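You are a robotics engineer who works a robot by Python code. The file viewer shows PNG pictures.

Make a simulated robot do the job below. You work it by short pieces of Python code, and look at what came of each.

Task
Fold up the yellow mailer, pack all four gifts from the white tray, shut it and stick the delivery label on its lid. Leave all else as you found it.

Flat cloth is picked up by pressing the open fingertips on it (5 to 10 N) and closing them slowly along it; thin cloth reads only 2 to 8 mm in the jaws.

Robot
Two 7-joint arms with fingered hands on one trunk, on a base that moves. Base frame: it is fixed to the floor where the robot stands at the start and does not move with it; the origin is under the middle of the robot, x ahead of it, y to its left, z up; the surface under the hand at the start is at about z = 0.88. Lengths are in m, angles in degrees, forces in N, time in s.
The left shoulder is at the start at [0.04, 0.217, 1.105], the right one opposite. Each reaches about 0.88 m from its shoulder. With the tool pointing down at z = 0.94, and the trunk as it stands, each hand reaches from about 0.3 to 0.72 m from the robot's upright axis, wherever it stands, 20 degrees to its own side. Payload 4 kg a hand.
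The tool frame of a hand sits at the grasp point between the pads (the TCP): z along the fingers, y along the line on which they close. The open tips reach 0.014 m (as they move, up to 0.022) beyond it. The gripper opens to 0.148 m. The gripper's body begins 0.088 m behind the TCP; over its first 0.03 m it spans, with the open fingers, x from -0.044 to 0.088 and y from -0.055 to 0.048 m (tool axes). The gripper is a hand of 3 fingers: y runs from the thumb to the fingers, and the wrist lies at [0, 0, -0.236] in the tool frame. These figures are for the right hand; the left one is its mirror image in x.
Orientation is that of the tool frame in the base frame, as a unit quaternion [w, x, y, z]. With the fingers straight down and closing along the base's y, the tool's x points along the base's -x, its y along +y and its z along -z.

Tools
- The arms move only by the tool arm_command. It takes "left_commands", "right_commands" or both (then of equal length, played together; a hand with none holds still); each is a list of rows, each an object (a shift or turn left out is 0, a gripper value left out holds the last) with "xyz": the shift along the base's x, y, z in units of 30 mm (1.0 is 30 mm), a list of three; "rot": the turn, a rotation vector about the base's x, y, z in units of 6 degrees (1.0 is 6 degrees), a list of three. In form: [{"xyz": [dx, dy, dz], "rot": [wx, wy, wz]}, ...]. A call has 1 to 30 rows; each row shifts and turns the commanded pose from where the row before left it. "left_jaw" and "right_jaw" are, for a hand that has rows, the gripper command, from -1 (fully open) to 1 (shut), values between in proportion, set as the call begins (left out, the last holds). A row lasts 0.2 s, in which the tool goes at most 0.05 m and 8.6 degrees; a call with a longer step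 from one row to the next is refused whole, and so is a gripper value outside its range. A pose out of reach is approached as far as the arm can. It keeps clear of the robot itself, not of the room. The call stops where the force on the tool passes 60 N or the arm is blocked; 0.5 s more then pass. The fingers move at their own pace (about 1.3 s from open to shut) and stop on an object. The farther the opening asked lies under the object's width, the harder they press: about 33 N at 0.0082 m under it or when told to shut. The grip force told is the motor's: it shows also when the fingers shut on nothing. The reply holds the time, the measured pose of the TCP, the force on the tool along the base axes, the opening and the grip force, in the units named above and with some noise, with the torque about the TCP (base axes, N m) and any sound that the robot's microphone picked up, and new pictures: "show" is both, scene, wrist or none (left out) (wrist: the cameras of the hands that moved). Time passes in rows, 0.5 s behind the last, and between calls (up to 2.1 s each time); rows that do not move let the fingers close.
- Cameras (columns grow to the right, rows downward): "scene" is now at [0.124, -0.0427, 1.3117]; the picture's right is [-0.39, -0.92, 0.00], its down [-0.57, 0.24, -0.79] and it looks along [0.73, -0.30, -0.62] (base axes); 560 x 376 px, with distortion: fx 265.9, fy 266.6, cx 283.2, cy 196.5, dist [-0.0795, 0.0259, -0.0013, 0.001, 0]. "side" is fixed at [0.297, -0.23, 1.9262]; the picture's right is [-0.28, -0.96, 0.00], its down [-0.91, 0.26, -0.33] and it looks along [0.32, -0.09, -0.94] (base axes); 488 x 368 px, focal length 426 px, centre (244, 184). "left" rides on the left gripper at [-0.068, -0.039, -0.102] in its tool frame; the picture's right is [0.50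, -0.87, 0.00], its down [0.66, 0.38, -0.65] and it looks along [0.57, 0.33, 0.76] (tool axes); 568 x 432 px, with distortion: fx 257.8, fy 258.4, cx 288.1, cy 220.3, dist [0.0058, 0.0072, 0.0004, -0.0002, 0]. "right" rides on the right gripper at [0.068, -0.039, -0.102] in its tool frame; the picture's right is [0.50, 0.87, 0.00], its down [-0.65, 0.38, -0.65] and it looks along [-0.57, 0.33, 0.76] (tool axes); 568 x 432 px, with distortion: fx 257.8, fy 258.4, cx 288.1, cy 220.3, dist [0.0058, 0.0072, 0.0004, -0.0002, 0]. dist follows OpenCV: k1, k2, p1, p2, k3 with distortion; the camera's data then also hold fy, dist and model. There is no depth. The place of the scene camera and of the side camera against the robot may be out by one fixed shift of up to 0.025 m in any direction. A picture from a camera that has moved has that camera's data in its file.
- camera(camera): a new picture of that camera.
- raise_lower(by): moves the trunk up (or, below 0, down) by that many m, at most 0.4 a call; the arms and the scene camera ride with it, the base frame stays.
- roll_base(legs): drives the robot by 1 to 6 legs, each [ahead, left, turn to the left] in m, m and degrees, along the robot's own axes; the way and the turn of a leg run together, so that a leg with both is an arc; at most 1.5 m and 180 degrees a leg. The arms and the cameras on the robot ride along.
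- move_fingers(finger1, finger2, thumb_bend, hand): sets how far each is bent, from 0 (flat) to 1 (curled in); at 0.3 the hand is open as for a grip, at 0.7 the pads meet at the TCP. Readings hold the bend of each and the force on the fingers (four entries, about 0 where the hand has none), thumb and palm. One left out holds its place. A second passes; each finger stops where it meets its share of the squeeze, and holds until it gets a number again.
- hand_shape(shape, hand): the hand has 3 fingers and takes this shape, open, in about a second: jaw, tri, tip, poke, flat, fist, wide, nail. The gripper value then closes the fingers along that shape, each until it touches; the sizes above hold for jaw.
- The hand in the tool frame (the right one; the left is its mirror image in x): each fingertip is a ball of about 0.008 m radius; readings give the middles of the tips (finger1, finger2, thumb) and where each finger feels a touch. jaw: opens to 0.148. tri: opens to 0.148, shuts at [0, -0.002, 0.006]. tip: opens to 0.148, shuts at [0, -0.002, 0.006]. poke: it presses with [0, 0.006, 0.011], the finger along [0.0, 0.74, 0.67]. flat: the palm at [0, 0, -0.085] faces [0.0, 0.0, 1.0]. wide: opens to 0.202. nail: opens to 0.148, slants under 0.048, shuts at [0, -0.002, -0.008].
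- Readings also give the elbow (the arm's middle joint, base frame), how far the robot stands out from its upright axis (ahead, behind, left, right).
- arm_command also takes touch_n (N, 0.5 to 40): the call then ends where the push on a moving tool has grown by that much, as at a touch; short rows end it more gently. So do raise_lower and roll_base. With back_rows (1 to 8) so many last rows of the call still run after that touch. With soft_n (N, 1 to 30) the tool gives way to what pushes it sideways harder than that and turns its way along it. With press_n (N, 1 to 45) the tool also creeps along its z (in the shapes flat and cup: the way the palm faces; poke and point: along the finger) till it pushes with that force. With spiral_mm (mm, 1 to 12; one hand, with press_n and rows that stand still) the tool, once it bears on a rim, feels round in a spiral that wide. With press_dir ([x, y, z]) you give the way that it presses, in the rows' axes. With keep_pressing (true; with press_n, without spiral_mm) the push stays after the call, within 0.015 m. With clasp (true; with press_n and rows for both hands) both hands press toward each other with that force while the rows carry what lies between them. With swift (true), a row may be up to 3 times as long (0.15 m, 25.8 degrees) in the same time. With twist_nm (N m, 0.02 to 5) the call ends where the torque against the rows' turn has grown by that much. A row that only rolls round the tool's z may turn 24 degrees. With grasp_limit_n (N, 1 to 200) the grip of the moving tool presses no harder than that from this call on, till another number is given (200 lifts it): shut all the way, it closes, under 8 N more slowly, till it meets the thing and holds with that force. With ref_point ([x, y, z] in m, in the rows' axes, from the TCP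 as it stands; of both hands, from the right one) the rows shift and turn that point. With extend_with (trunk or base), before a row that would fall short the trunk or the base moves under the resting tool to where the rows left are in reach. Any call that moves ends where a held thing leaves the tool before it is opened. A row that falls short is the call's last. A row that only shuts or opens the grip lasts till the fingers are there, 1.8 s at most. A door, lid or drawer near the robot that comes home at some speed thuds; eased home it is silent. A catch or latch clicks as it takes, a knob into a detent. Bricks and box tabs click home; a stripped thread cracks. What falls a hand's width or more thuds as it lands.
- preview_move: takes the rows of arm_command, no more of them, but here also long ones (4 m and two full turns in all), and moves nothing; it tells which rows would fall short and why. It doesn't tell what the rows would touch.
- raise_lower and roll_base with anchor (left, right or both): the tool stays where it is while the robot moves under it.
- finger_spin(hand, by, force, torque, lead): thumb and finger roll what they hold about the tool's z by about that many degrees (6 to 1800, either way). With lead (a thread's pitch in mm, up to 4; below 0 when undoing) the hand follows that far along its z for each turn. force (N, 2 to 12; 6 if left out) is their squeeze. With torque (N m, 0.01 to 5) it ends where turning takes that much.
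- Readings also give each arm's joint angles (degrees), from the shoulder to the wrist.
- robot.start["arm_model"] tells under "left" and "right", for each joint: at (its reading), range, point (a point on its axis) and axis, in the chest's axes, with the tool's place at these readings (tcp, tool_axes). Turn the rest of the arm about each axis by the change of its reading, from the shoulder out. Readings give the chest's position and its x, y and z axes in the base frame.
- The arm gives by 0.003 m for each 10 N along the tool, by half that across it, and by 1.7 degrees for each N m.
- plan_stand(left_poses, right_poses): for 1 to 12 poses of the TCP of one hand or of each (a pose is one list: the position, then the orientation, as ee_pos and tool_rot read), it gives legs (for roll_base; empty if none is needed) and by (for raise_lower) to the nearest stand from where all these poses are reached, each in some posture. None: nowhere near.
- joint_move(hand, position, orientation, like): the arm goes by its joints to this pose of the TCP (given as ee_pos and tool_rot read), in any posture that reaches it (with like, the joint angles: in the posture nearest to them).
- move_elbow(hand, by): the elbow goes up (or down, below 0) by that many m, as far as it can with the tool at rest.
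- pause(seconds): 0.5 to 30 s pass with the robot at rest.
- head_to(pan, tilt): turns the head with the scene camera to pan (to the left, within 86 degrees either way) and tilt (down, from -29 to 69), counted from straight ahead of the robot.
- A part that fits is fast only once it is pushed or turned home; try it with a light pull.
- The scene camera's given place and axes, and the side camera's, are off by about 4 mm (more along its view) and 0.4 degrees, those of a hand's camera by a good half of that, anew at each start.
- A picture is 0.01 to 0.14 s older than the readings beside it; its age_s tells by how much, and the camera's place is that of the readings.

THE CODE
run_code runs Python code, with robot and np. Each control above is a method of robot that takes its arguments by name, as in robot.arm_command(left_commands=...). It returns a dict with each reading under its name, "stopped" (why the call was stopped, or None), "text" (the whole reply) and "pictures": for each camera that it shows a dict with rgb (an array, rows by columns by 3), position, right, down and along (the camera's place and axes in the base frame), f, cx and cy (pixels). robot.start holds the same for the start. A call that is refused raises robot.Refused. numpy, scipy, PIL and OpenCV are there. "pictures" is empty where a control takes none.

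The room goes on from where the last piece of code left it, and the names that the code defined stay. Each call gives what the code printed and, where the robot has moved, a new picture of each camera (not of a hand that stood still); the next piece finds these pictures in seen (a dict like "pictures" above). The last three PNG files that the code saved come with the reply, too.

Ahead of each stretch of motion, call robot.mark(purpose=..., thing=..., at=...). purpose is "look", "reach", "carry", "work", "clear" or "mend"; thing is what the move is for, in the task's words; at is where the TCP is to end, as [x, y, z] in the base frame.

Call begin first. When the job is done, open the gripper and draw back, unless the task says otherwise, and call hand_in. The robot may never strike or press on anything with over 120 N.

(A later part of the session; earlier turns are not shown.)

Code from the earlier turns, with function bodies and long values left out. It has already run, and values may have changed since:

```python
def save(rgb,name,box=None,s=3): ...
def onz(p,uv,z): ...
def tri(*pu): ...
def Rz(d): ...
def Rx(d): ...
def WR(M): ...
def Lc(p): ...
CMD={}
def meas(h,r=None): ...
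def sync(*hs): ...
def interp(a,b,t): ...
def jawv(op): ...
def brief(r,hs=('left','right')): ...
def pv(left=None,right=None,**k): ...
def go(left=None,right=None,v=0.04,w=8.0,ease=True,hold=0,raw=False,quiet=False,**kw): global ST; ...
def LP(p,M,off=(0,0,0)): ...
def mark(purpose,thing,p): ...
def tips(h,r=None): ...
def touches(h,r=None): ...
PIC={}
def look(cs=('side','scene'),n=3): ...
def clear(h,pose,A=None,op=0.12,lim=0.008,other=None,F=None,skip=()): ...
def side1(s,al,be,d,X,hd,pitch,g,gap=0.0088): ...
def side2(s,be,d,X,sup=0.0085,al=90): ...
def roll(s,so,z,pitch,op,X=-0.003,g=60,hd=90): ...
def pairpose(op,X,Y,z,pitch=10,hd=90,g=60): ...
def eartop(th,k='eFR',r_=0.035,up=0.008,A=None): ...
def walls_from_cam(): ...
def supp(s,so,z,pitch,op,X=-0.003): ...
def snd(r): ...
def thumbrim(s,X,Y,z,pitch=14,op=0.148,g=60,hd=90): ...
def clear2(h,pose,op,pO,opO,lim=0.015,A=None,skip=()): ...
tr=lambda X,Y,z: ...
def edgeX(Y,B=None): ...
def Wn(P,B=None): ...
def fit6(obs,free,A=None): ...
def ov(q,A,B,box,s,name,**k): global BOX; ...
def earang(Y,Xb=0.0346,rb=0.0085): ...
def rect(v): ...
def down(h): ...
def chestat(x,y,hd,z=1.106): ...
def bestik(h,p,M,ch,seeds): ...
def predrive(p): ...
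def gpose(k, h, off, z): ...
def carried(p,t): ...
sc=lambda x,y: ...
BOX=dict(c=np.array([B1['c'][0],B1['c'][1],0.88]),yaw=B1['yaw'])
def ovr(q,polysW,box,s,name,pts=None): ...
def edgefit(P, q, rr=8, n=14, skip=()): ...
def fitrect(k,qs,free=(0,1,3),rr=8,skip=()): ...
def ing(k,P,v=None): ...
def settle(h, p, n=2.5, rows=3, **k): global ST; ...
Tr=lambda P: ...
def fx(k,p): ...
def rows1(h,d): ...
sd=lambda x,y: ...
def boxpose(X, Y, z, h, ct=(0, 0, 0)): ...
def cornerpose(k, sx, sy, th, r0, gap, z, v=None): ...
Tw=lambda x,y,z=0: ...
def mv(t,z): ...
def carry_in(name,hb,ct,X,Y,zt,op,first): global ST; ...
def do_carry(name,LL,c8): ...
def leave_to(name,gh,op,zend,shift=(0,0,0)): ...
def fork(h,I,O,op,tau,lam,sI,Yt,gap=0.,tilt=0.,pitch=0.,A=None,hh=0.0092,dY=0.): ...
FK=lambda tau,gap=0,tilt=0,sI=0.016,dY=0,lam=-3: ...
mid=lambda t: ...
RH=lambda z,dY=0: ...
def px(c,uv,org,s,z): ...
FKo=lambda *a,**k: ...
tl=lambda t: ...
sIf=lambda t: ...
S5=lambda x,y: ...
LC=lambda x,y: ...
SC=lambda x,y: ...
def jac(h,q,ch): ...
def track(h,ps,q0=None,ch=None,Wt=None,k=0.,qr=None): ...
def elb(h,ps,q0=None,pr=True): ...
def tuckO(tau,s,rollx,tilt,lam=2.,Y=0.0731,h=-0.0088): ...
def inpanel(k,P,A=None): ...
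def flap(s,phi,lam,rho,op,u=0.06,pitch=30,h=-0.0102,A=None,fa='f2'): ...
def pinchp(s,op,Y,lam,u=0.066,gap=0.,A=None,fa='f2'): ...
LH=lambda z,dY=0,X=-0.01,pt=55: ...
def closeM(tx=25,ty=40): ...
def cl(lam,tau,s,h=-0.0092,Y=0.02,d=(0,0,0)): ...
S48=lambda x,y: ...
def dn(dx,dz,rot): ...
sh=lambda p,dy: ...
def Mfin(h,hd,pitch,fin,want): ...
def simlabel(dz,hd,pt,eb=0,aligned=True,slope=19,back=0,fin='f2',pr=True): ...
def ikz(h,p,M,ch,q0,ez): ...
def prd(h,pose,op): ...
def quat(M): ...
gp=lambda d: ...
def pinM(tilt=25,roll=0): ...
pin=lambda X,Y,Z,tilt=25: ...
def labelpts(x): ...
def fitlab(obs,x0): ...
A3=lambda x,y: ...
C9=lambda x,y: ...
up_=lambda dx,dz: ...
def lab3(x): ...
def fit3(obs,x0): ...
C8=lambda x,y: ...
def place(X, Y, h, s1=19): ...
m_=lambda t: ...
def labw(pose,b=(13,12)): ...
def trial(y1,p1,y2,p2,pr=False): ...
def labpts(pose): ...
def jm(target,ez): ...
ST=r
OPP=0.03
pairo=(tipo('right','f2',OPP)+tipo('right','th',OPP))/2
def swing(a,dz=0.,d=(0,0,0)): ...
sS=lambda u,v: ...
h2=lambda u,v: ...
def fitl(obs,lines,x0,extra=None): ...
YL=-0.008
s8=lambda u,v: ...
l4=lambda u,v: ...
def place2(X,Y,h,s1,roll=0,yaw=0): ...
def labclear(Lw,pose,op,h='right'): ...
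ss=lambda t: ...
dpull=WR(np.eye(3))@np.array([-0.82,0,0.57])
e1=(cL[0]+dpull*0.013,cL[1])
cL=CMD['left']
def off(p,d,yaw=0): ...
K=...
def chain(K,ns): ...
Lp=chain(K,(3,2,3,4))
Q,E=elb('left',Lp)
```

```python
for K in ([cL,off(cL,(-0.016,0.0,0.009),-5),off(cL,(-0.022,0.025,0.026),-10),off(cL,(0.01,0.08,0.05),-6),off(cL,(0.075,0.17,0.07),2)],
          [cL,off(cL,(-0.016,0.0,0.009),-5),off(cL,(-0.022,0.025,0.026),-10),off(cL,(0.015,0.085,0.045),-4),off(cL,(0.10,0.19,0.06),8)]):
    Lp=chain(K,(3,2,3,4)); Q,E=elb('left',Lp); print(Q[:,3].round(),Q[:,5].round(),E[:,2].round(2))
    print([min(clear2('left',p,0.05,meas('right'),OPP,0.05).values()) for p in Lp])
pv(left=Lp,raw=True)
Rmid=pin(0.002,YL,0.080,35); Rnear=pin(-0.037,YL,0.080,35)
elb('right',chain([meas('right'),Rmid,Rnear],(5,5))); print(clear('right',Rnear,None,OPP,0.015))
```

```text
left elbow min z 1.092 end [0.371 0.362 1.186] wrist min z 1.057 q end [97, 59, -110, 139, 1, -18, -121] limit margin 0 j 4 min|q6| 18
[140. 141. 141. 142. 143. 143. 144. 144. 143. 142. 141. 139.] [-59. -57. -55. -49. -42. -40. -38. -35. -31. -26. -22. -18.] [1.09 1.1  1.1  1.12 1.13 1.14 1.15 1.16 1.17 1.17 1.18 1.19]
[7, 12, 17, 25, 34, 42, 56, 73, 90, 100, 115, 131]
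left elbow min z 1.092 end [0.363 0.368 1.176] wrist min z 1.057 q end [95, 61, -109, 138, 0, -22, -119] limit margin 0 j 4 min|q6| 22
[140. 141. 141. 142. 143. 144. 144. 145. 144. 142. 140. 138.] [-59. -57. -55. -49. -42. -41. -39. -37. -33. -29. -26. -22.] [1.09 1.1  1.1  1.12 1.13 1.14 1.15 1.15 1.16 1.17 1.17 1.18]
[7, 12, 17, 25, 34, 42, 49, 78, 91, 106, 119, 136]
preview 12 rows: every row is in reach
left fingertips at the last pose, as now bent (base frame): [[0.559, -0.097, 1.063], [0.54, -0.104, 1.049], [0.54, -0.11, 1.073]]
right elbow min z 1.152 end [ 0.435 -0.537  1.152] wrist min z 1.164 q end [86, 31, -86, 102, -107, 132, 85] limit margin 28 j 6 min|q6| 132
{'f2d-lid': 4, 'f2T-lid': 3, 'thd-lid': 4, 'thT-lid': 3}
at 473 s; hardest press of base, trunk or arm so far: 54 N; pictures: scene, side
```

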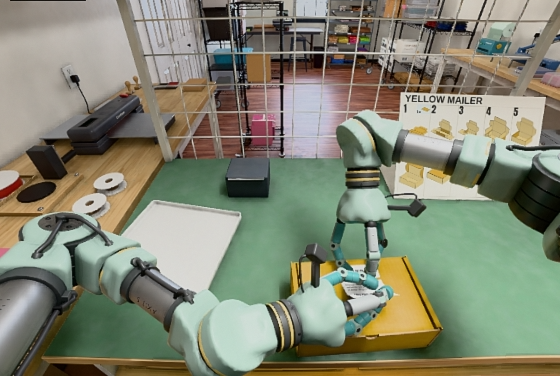

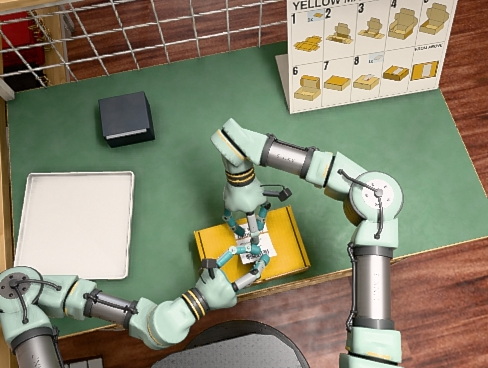

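```python
K=[cL,off(cL,(-0.016,0.0,0.009),-5),off(cL,(-0.024,0.025,0.026),-12),off(cL,(0.015,0.085,0.045),-10),off(cL,(0.10,0.19,0.06),4)]
Lp=chain(K,(3,2,3,5)); Q,E=elb('left',Lp); print(Q[:,3].round(),Q[:,5].round())
mark('clear','delivery label',K[-1][0])
r=go(left=Lp[:5],raw=True,touch_n=6,quiet=True)
if not r['stopped'] and max(r['left_finger forces'])<0.4: r=go(left=Lp[5:],raw=True,left_jaw=jawv(0.09))
else: brief(r)
look(['left','right','side'],3)
save(PIC['left']['rgb'],'l.png',None,2); save(PIC['right']['rgb'],'r.png',None,2); save(PIC['side']['rgb'],'s.png',(190,190,330,310),8)
```

```text
left elbow min z 1.092 end [0.361 0.37  1.178] wrist min z 1.057 q end [95, 61, -110, 135, -3, -13, -121] limit margin 2 j 4 min|q6| 13
[140. 141. 141. 141. 142. 142. 141. 140. 140. 139. 138. 136. 135.] [-59. -57. -55. -47. -38. -34. -28. -23. -21. -19. -17. -15. -13.]
t 478.0 stopped: None
  left L [0.0644 0.1851 0.1805] err [-0.3 -1.  -3. ] 0.3deg F [1.0, -0.4, -0.3] ff [0.0, 0.1, 0.0, 0.0, 0.0, 0.0] op 0.0902 q [95, 61, -110, 135, -5, -14, -119]
  right L [ 0.0345 -0.0092  0.0907] err [-0.3  0.3  7.7] 0.0deg F [-0.7, -1.6, 16.1] ff [0.1, 3.1, 0.0, 0.1, 13.2, 0.0] op 0.03 q [92, 24, -94, 82, -109, 136, 68]
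  > right_still pressing with: 16
  > right_touch: [-, [-0.0206, 0.0065, 0.0144], [-0.0049, -0.0234, 0.0136]]
  > left joints allow a turn about the tool's z of: [120.0, -360.0]
  > hardest press of base, trunk or arm so far: 54 N
  > stops so far: 1
at 478 s; hardest press of base, trunk or arm so far: 54 N; pictures: scene, left, side, l.png, r.png, s.png
```

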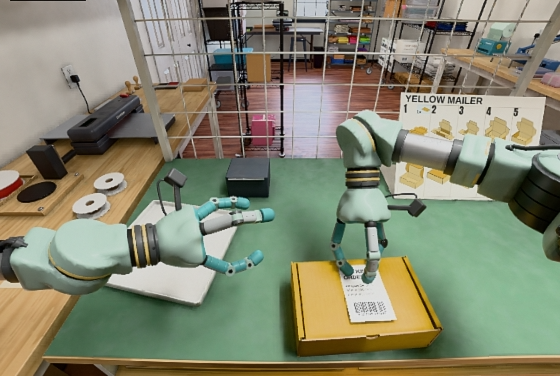

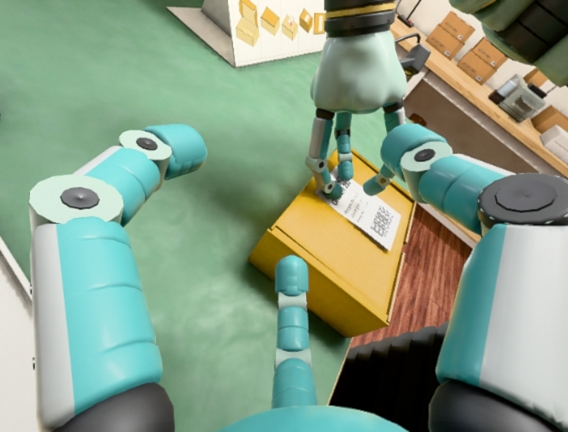

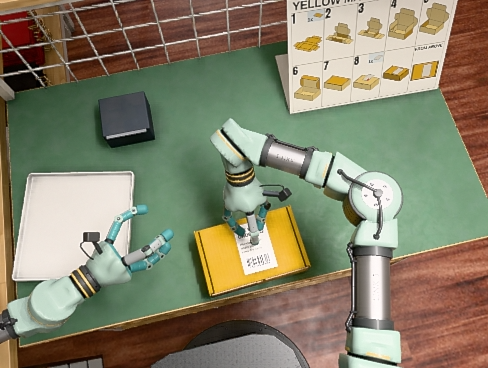

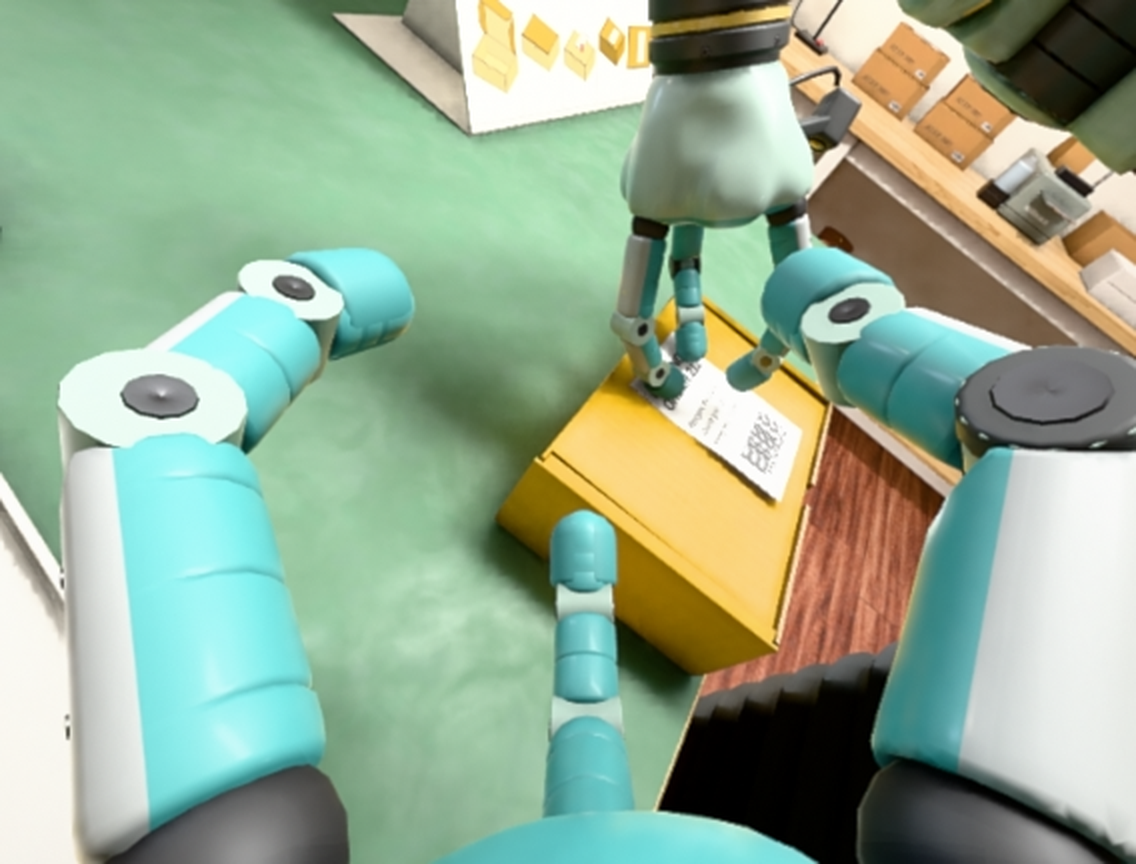

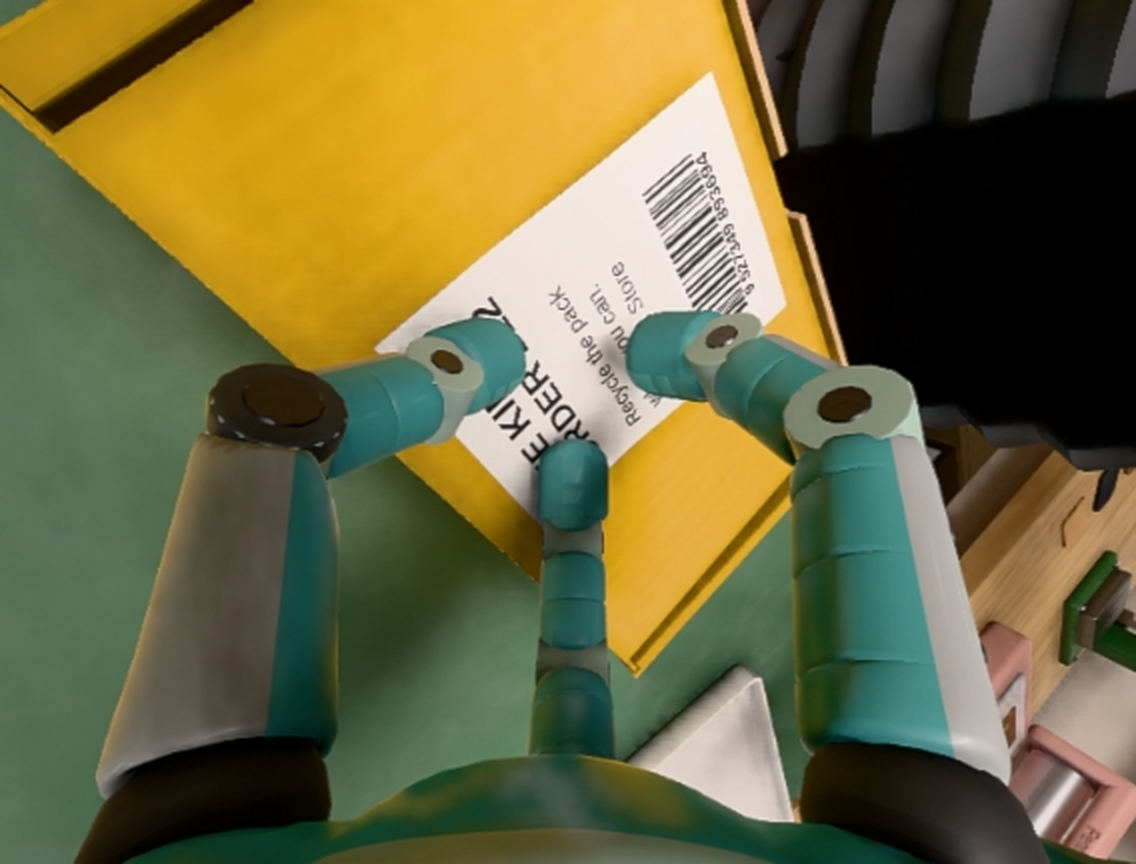

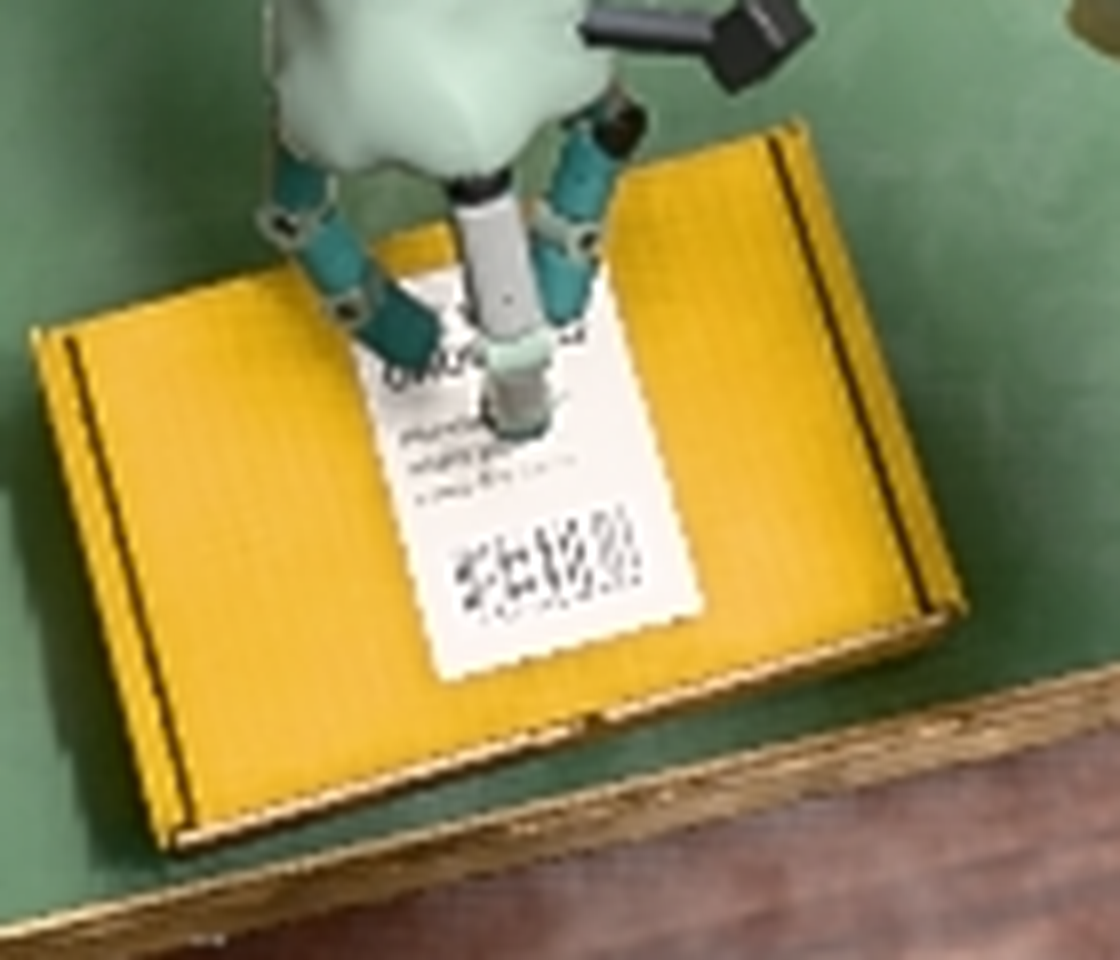

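```python
for n_,pp in dict(nl=[('right',h2(787,304)),('left',h2(778,501)),('side',s8(440,684))],nr=[('right',h2(711,71)),('left',h2(802,428)),('side',s8(705,609))]).items():
    X,e=tri(*[(PIC[c],uv) for c,uv in pp]); print(n_,Lc(X).round(4),np.round(e,4))
print('far right',Lc(onz(PIC['right'],h2(374,348),0.9505)).round(4))
save(PIC['left']['rgb'],'l.png',(300,150,430,280),8); save(PIC['scene']['rgb'],'sc.png',(280,240,450,365),6.5)
```

```text
nl [-0.0533  0.031   0.0732] [0.001  0.0005 0.0009]
nr [-0.0533 -0.0454  0.0748] [0.0018 0.0009 0.0013]
far right [[ 0.0596 -0.0456  0.0705]]
at 478 s; hardest press of base, trunk or arm so far: 54 N; pictures: l.png, sc.png
```

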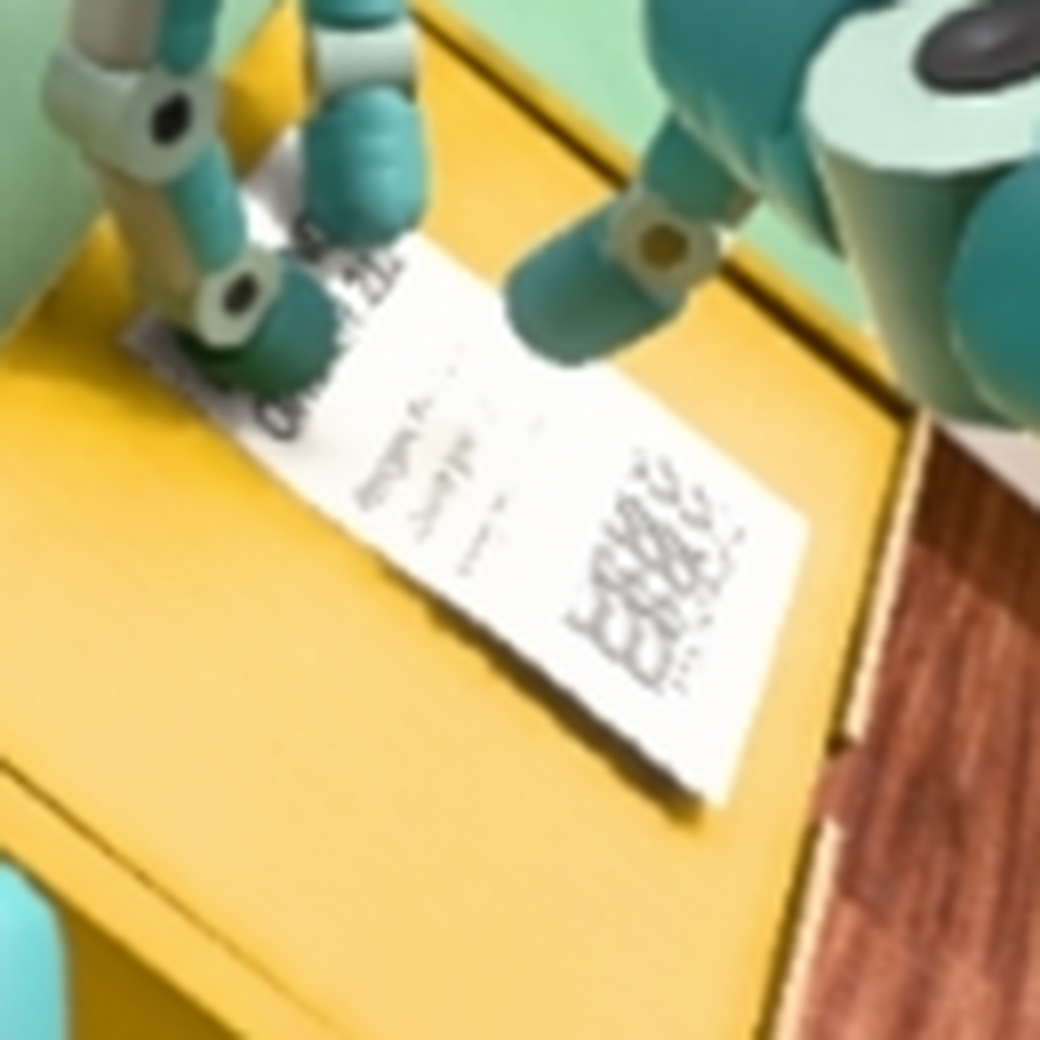

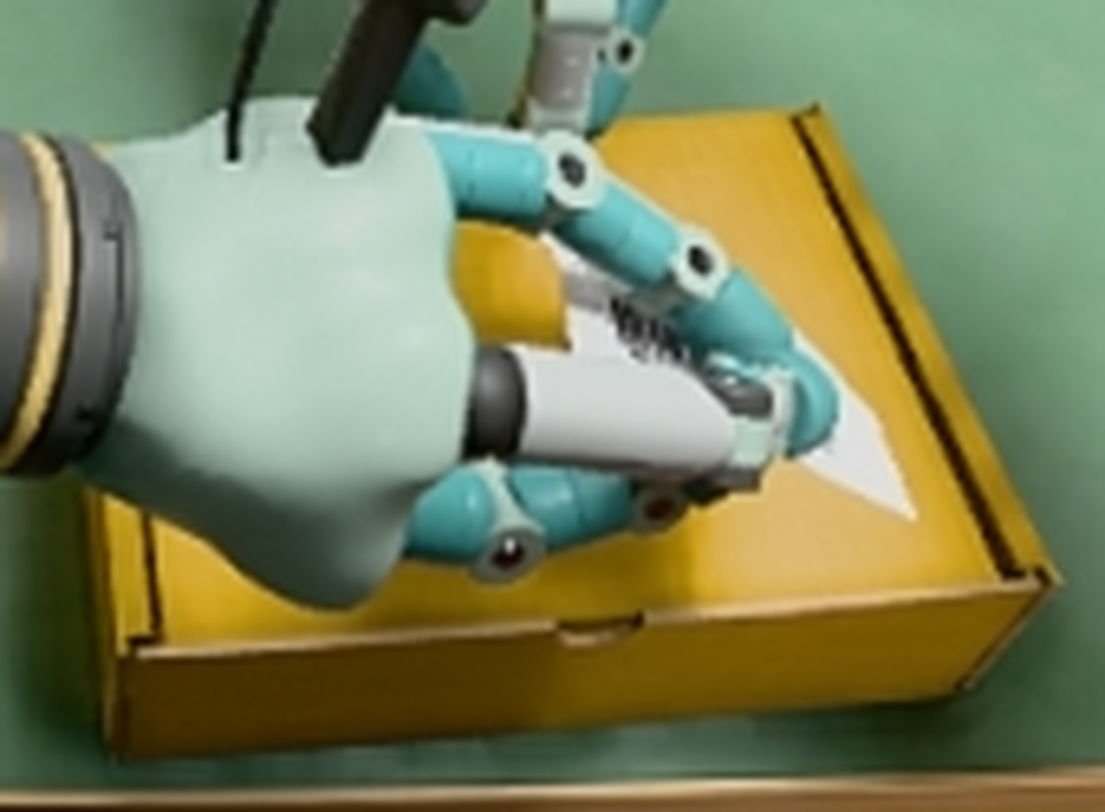

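```python
def pin2(X,Z,ro=-1.5): return LP((X,YL+0.001,Z),Rx(ro)@pinM(35),pairo)
cR=CMD['right']; a=(cR[0]+[0,0,0.009],cR[1]); b=pin2(0.034,0.092); c_=pin2(0.016,0.093); d=pin2(0.005,0.087); e=pin2(0.005,0.082)
mark('work','delivery label',pin2(0.005,0.080)[0])
r=go(right=[a,b,c_,d,e],raw=True,quiet=True); print(Lc(tips('right')).round(4),r['right_ft_force'])
r=robot.arm_command(right_commands=[{}]*6,press_n=14,press_dir=[0,0,-1]); ST=r; brief(r,('right',)); print(touches('right'),Lc(tips('right')).round(4))
look(['left','right','side','scene'],3)
save(PIC['left']['rgb'],'l.png',(300,150,430,280),8); save(PIC['scene']['rgb'],'sc.png',(280,240,450,365),6.5); save(PIC['right']['rgb'],'r.png',None,2)
```

```text
[[-0.027  -0.0072  0.1059]
 [ 0.0021  0.0122  0.0838]
 [ 0.0021 -0.0272  0.0844]] [1.1, 0.7, -0.5]
t 482.1 stopped: None
  right L [-0.0034 -0.0066  0.09  ] err [-2.5  0.1 -3.5] 0.3deg F [1.1, -2.4, 16.3] ff [0.0, 2.8, 0.0, 0.0, 13.1, 0.0] op 0.0281 q [90, 27, -91, 92, -109, 134, 76]
  > left_mean force: [-0.25, 0.16, -0.22]
  > right_mean force: [1.05, -2.55, 10.89]
  > right_touch: [-, [-0.0193, 0.0059, 0.0147], [-0.005, -0.0237, 0.0145]]
  > right joints allow a turn about the tool's z of: [110.0, -250.0]
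  > hardest press of base, trunk or arm so far: 54 N
  > stops so far: 1
[(1, [-0.0007, 0.0076, 0.0696], [-0.0013, -0.0056, 0.0076]), (2, [0.0014, -0.0252, 0.0693], [-0.0055, -0.0025, 0.0088])] [[-0.0265 -0.0067  0.1002]
 [ 0.0005  0.012   0.078 ]
 [ 0.0016 -0.0255  0.08  ]]
at 482 s; hardest press of base, trunk or arm so far: 54 N; pictures: scene, right, side, l.png, sc.png, r.png
```

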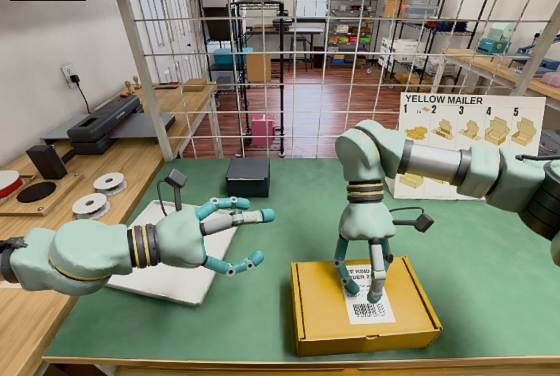

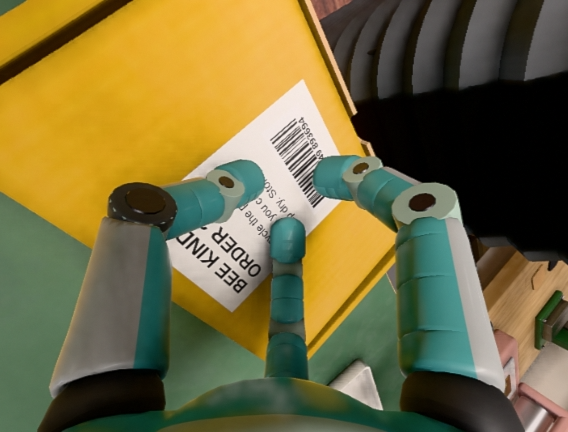

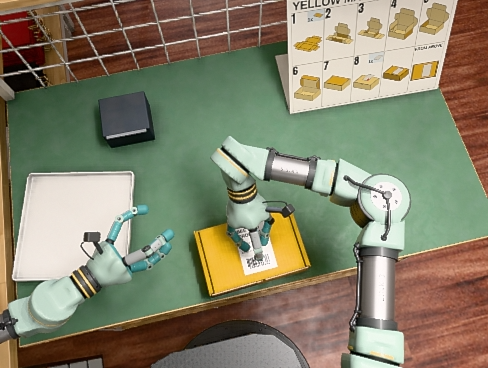

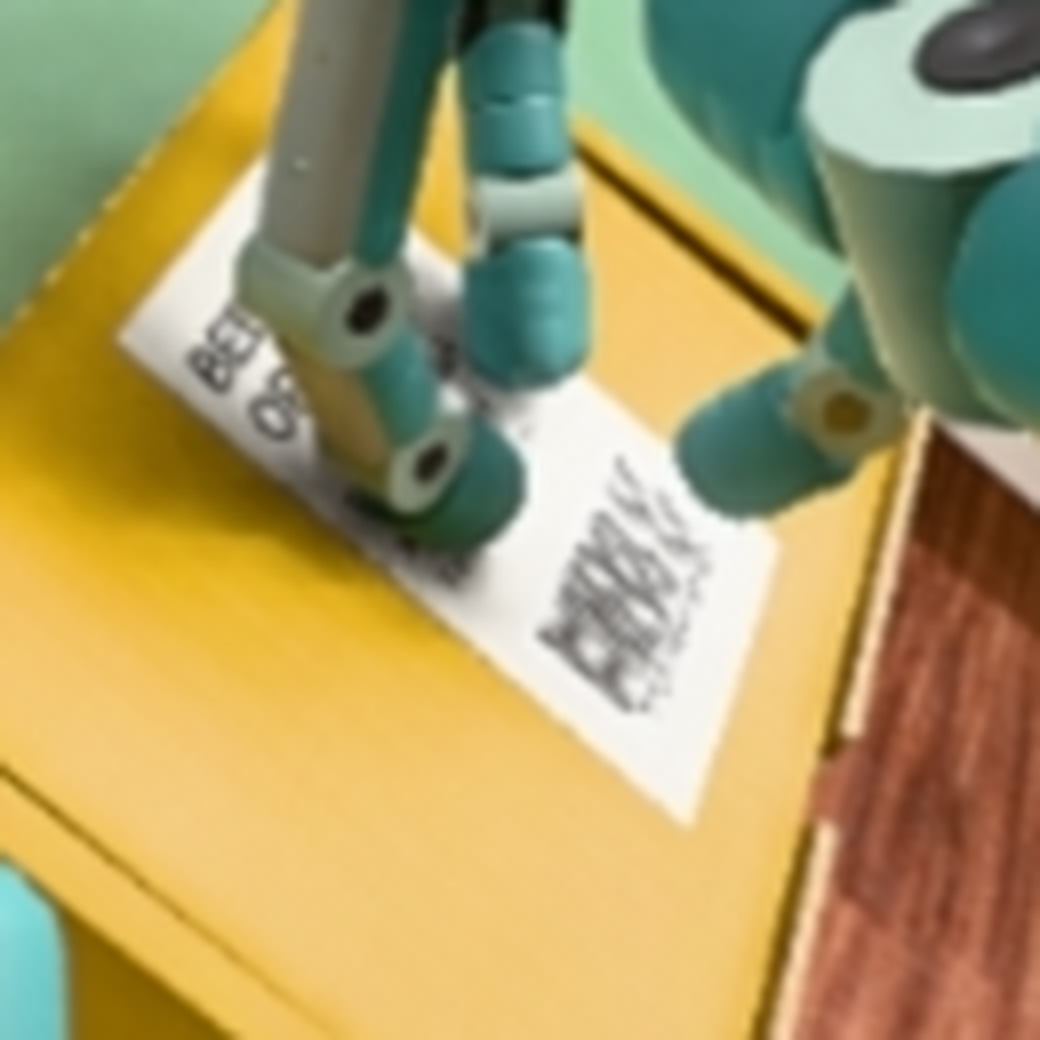

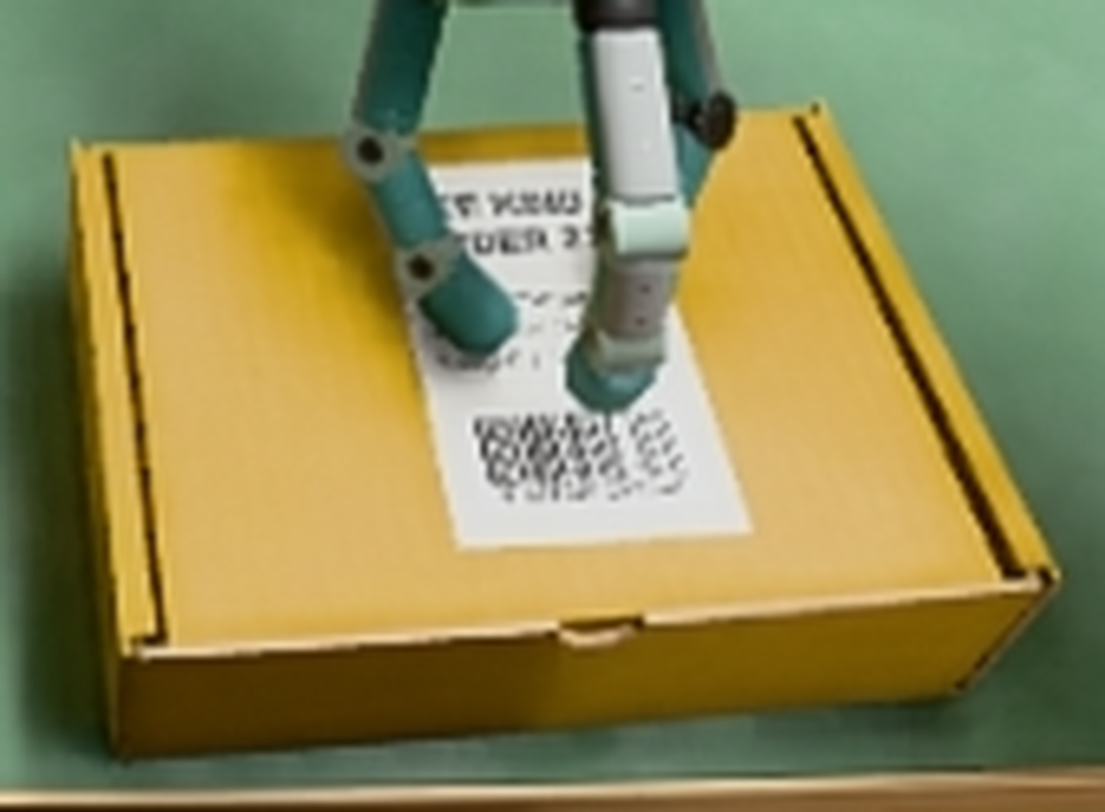

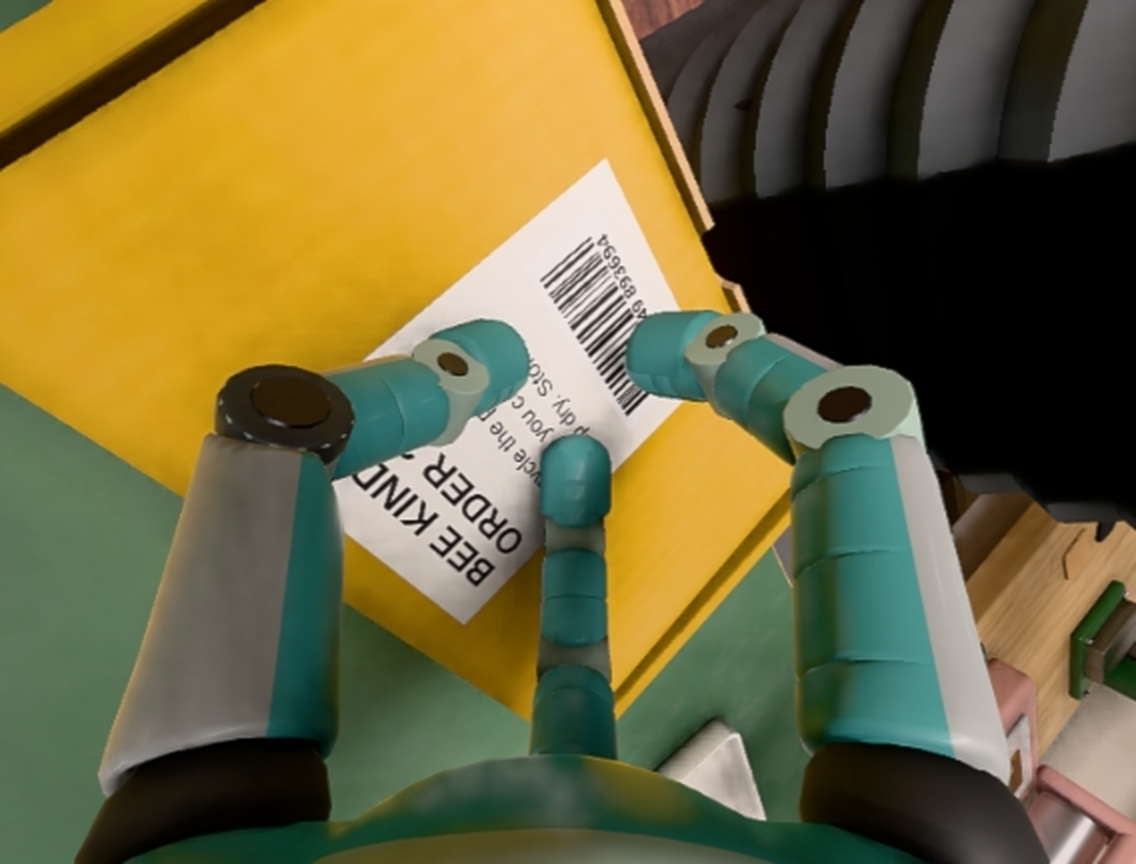

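```python
sync('right'); CMD['right']=(CMD['right'][0]-[0,0,0.0065],CMD['right'][1]); cR=CMD['right']
a=(cR[0]+[0,0,0.009],cR[1]); b=pin2(-0.004,0.091); c_=pin2(-0.022,0.092); d=pin2(-0.033,0.086); e=pin2(-0.033,0.082)
mark('work','delivery label',pin2(-0.033,0.080)[0])
r=go(right=[a,b,c_,d,e],raw=True,quiet=True,touch_n=None) if False else go(right=[a,b,c_,d,e],raw=True,quiet=True); print(Lc(tips('right')).round(4),r['right_ft_force'])
r=robot.arm_command(right_commands=[{}]*6,press_n=13,press_dir=[0,0,-1]); ST=r; brief(r,('right',)); print(touches('right'),Lc(tips('right')).round(4))
look(['left','right','side','scene'],3)
save(PIC['left']['rgb'],'l.png',(300,150,430,280),8); save(PIC['scene']['rgb'],'sc.png',(280,240,450,365),6.5); save(PIC['side']['rgb'],'s.png',(275,0,470,125),5.8)
```

```text
[[-0.0614 -0.0074  0.1042]
 [-0.0319  0.0132  0.0819]
 [-0.0321 -0.0277  0.0831]] [0.4, -0.3, -0.3]
t 485.3 stopped: None
  right L [-0.0385 -0.008   0.089 ] err [ 0.4 -1.3 -4.5] 0.2deg F [-1.9, -2.2, 14.0] ff [0.0, 3.1, 0.1, 0.0, 11.1, 0.0] op 0.0299 q [88, 30, -87, 101, -108, 132, 86]
  > left_mean force: [0.05, -0.04, 0.0]
  > right_mean force: [-0.3, -2.07, 10.68]
  > right_touch: [-, [-0.0194, 0.0062, 0.0155], [-0.0054, -0.0233, 0.0137]]
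  > right joints allow a turn about the tool's z of: [100.0, -260.0]
  > hardest press of base, trunk or arm so far: 54 N
  > stops so far: 1
[(1, [-0.0362, 0.0064, 0.068], [-0.0016, -0.0064, 0.0094]), (2, [-0.033, -0.0261, 0.0689], [-0.0058, -0.0012, 0.0088])] [[-0.0617 -0.008   0.0991]
 [-0.0345  0.0115  0.0782]
 [-0.0326 -0.0276  0.0794]]
at 485 s; hardest press of base, trunk or arm so far: 54 N; pictures: scene, right, side, l.png, sc.png, s.png
```

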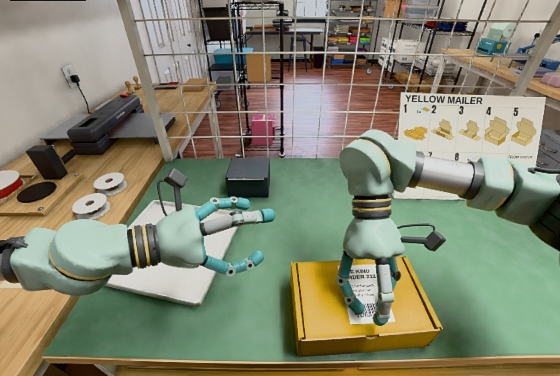

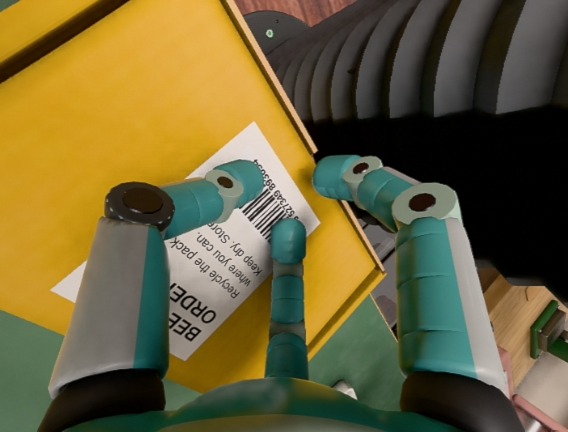

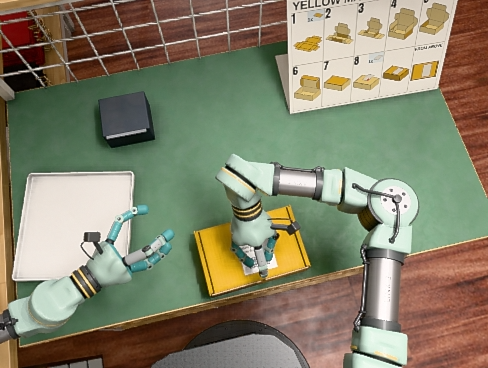

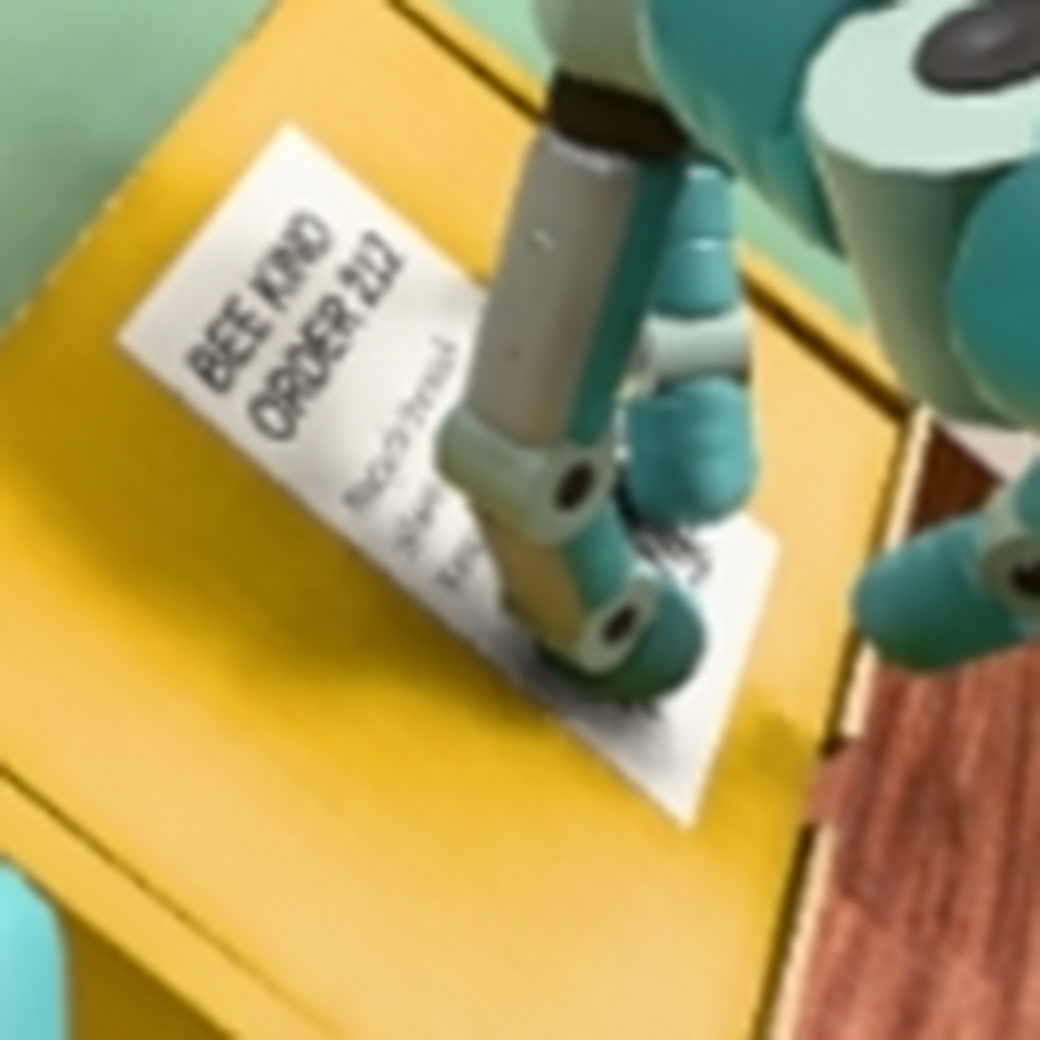

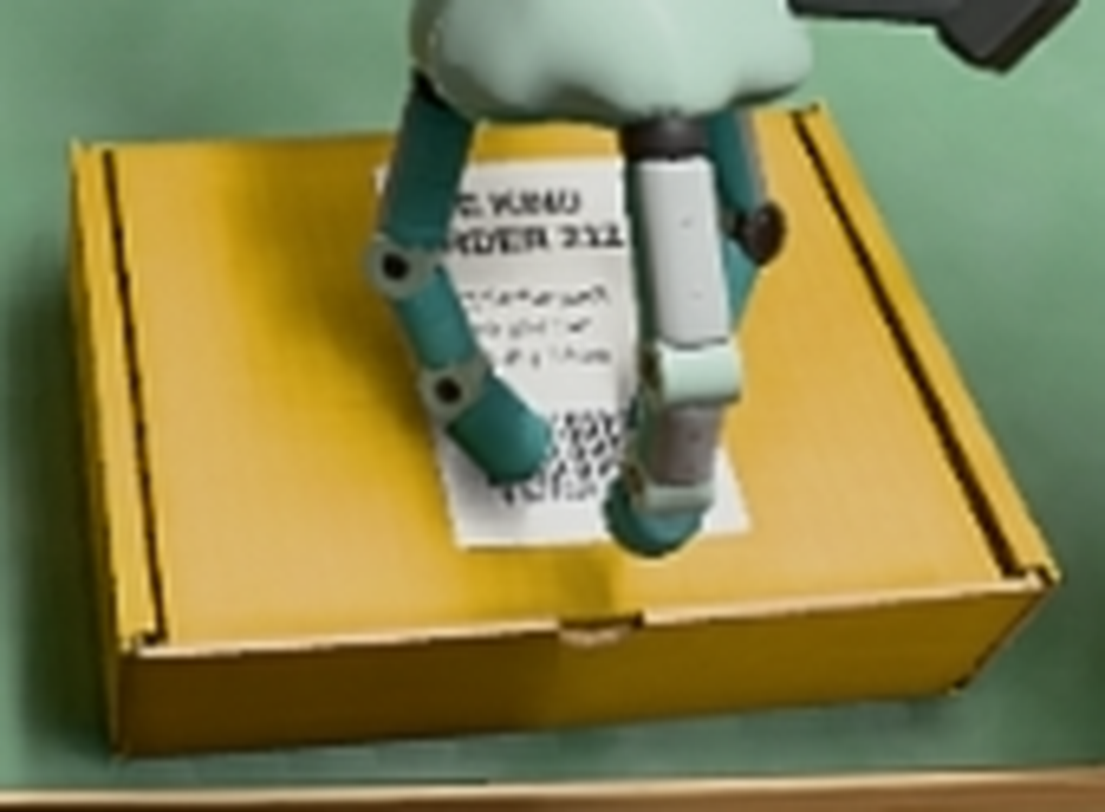

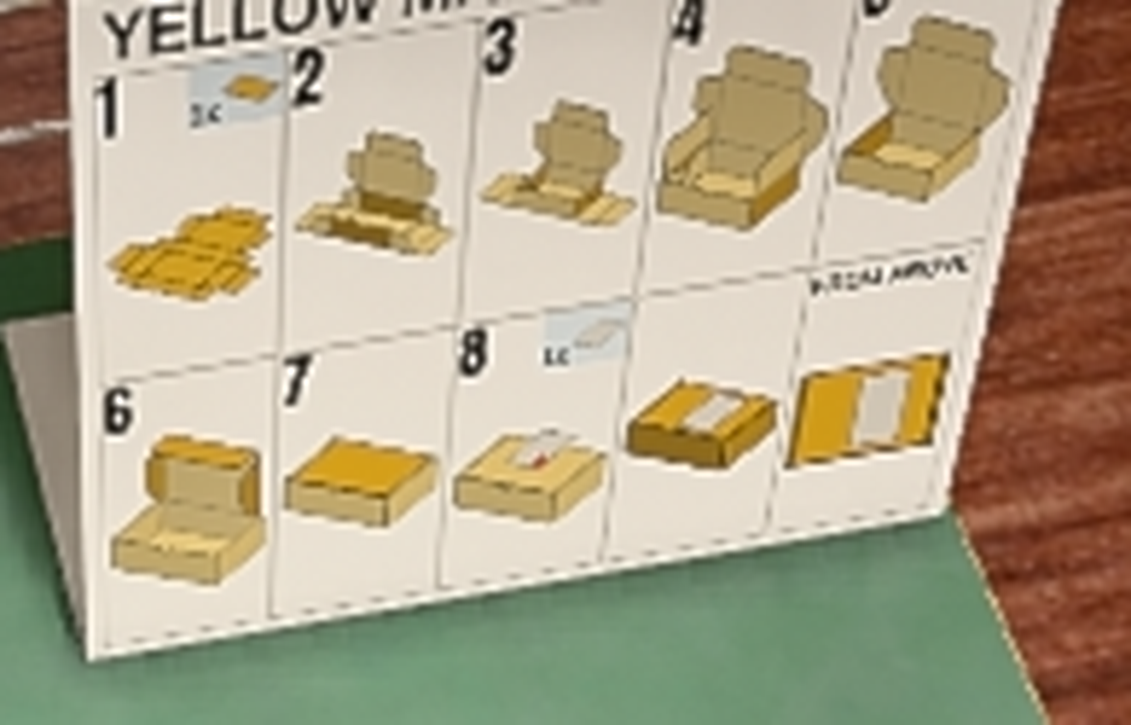

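```python
sync('right'); CMD['right']=(CMD['right'][0]-[0,0,0.006],CMD['right'][1]); cR=CMD['right']
K=[cR,off(cR,(0,0,0.028)),off(cR,(0.0,-0.03,0.08)),off(cR,(0.0,-0.17,0.125),-10)]
Rq=chain(K,(2,2,5)); Q,E=elb('right',Rq); print(K[-1][0])
if E[:,2].min()>1.05:
    mark('clear','yellow mailer',K[-1][0])
    r=go(right=Rq[:2],raw=True,quiet=True)
    r=go(right=Rq[2:],raw=True,right_jaw=jawv(0.09))
    look(['left','right','side','scene'],4)
    save(PIC['left']['rgb'],'l.png',(230,130,440,350),5); save(PIC['scene']['rgb'],'sc.png',(280,240,450,365),6.5); save(PIC['side']['rgb'],'s.png',(180,190,330,310),7.5)
```

```text
right elbow min z 1.163 end [ 0.337 -0.632  1.266] wrist min z 1.170 q end [114, 51, -106, 95, -111, 152, 53] limit margin 12 j 6 min|q6| 133
[ 0.4364 -0.4604  1.088 ]
t 488.7 stopped: None
  left L [0.0641 0.184  0.181 ] err [-0.6 -2.1 -2.5] 0.3deg F [-0.1, -0.5, 0.3] ff [0.1, 0.0, 0.0, 0.0, 0.0, 0.0] op 0.0902 q [96, 61, -110, 136, -5, -14, -119]
  right L [-0.0375 -0.1777  0.2087] err [1.  0.3 0.7] 0.7deg F [0.4, -0.4, 0.0] ff [0.1, 0.0, 0.0, 0.1, 0.0, 0.0] op 0.09 q [117, 51, -109, 96, -106, 148, 56]
  > right joints allow a turn about the tool's z of: [120.0, -230.0]
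  > hardest press of base, trunk or arm so far: 54 N
  > stops so far: 1
at 489 s; hardest press of base, trunk or arm so far: 54 N; pictures: scene, right, side, l.png, sc.png, s.png
```

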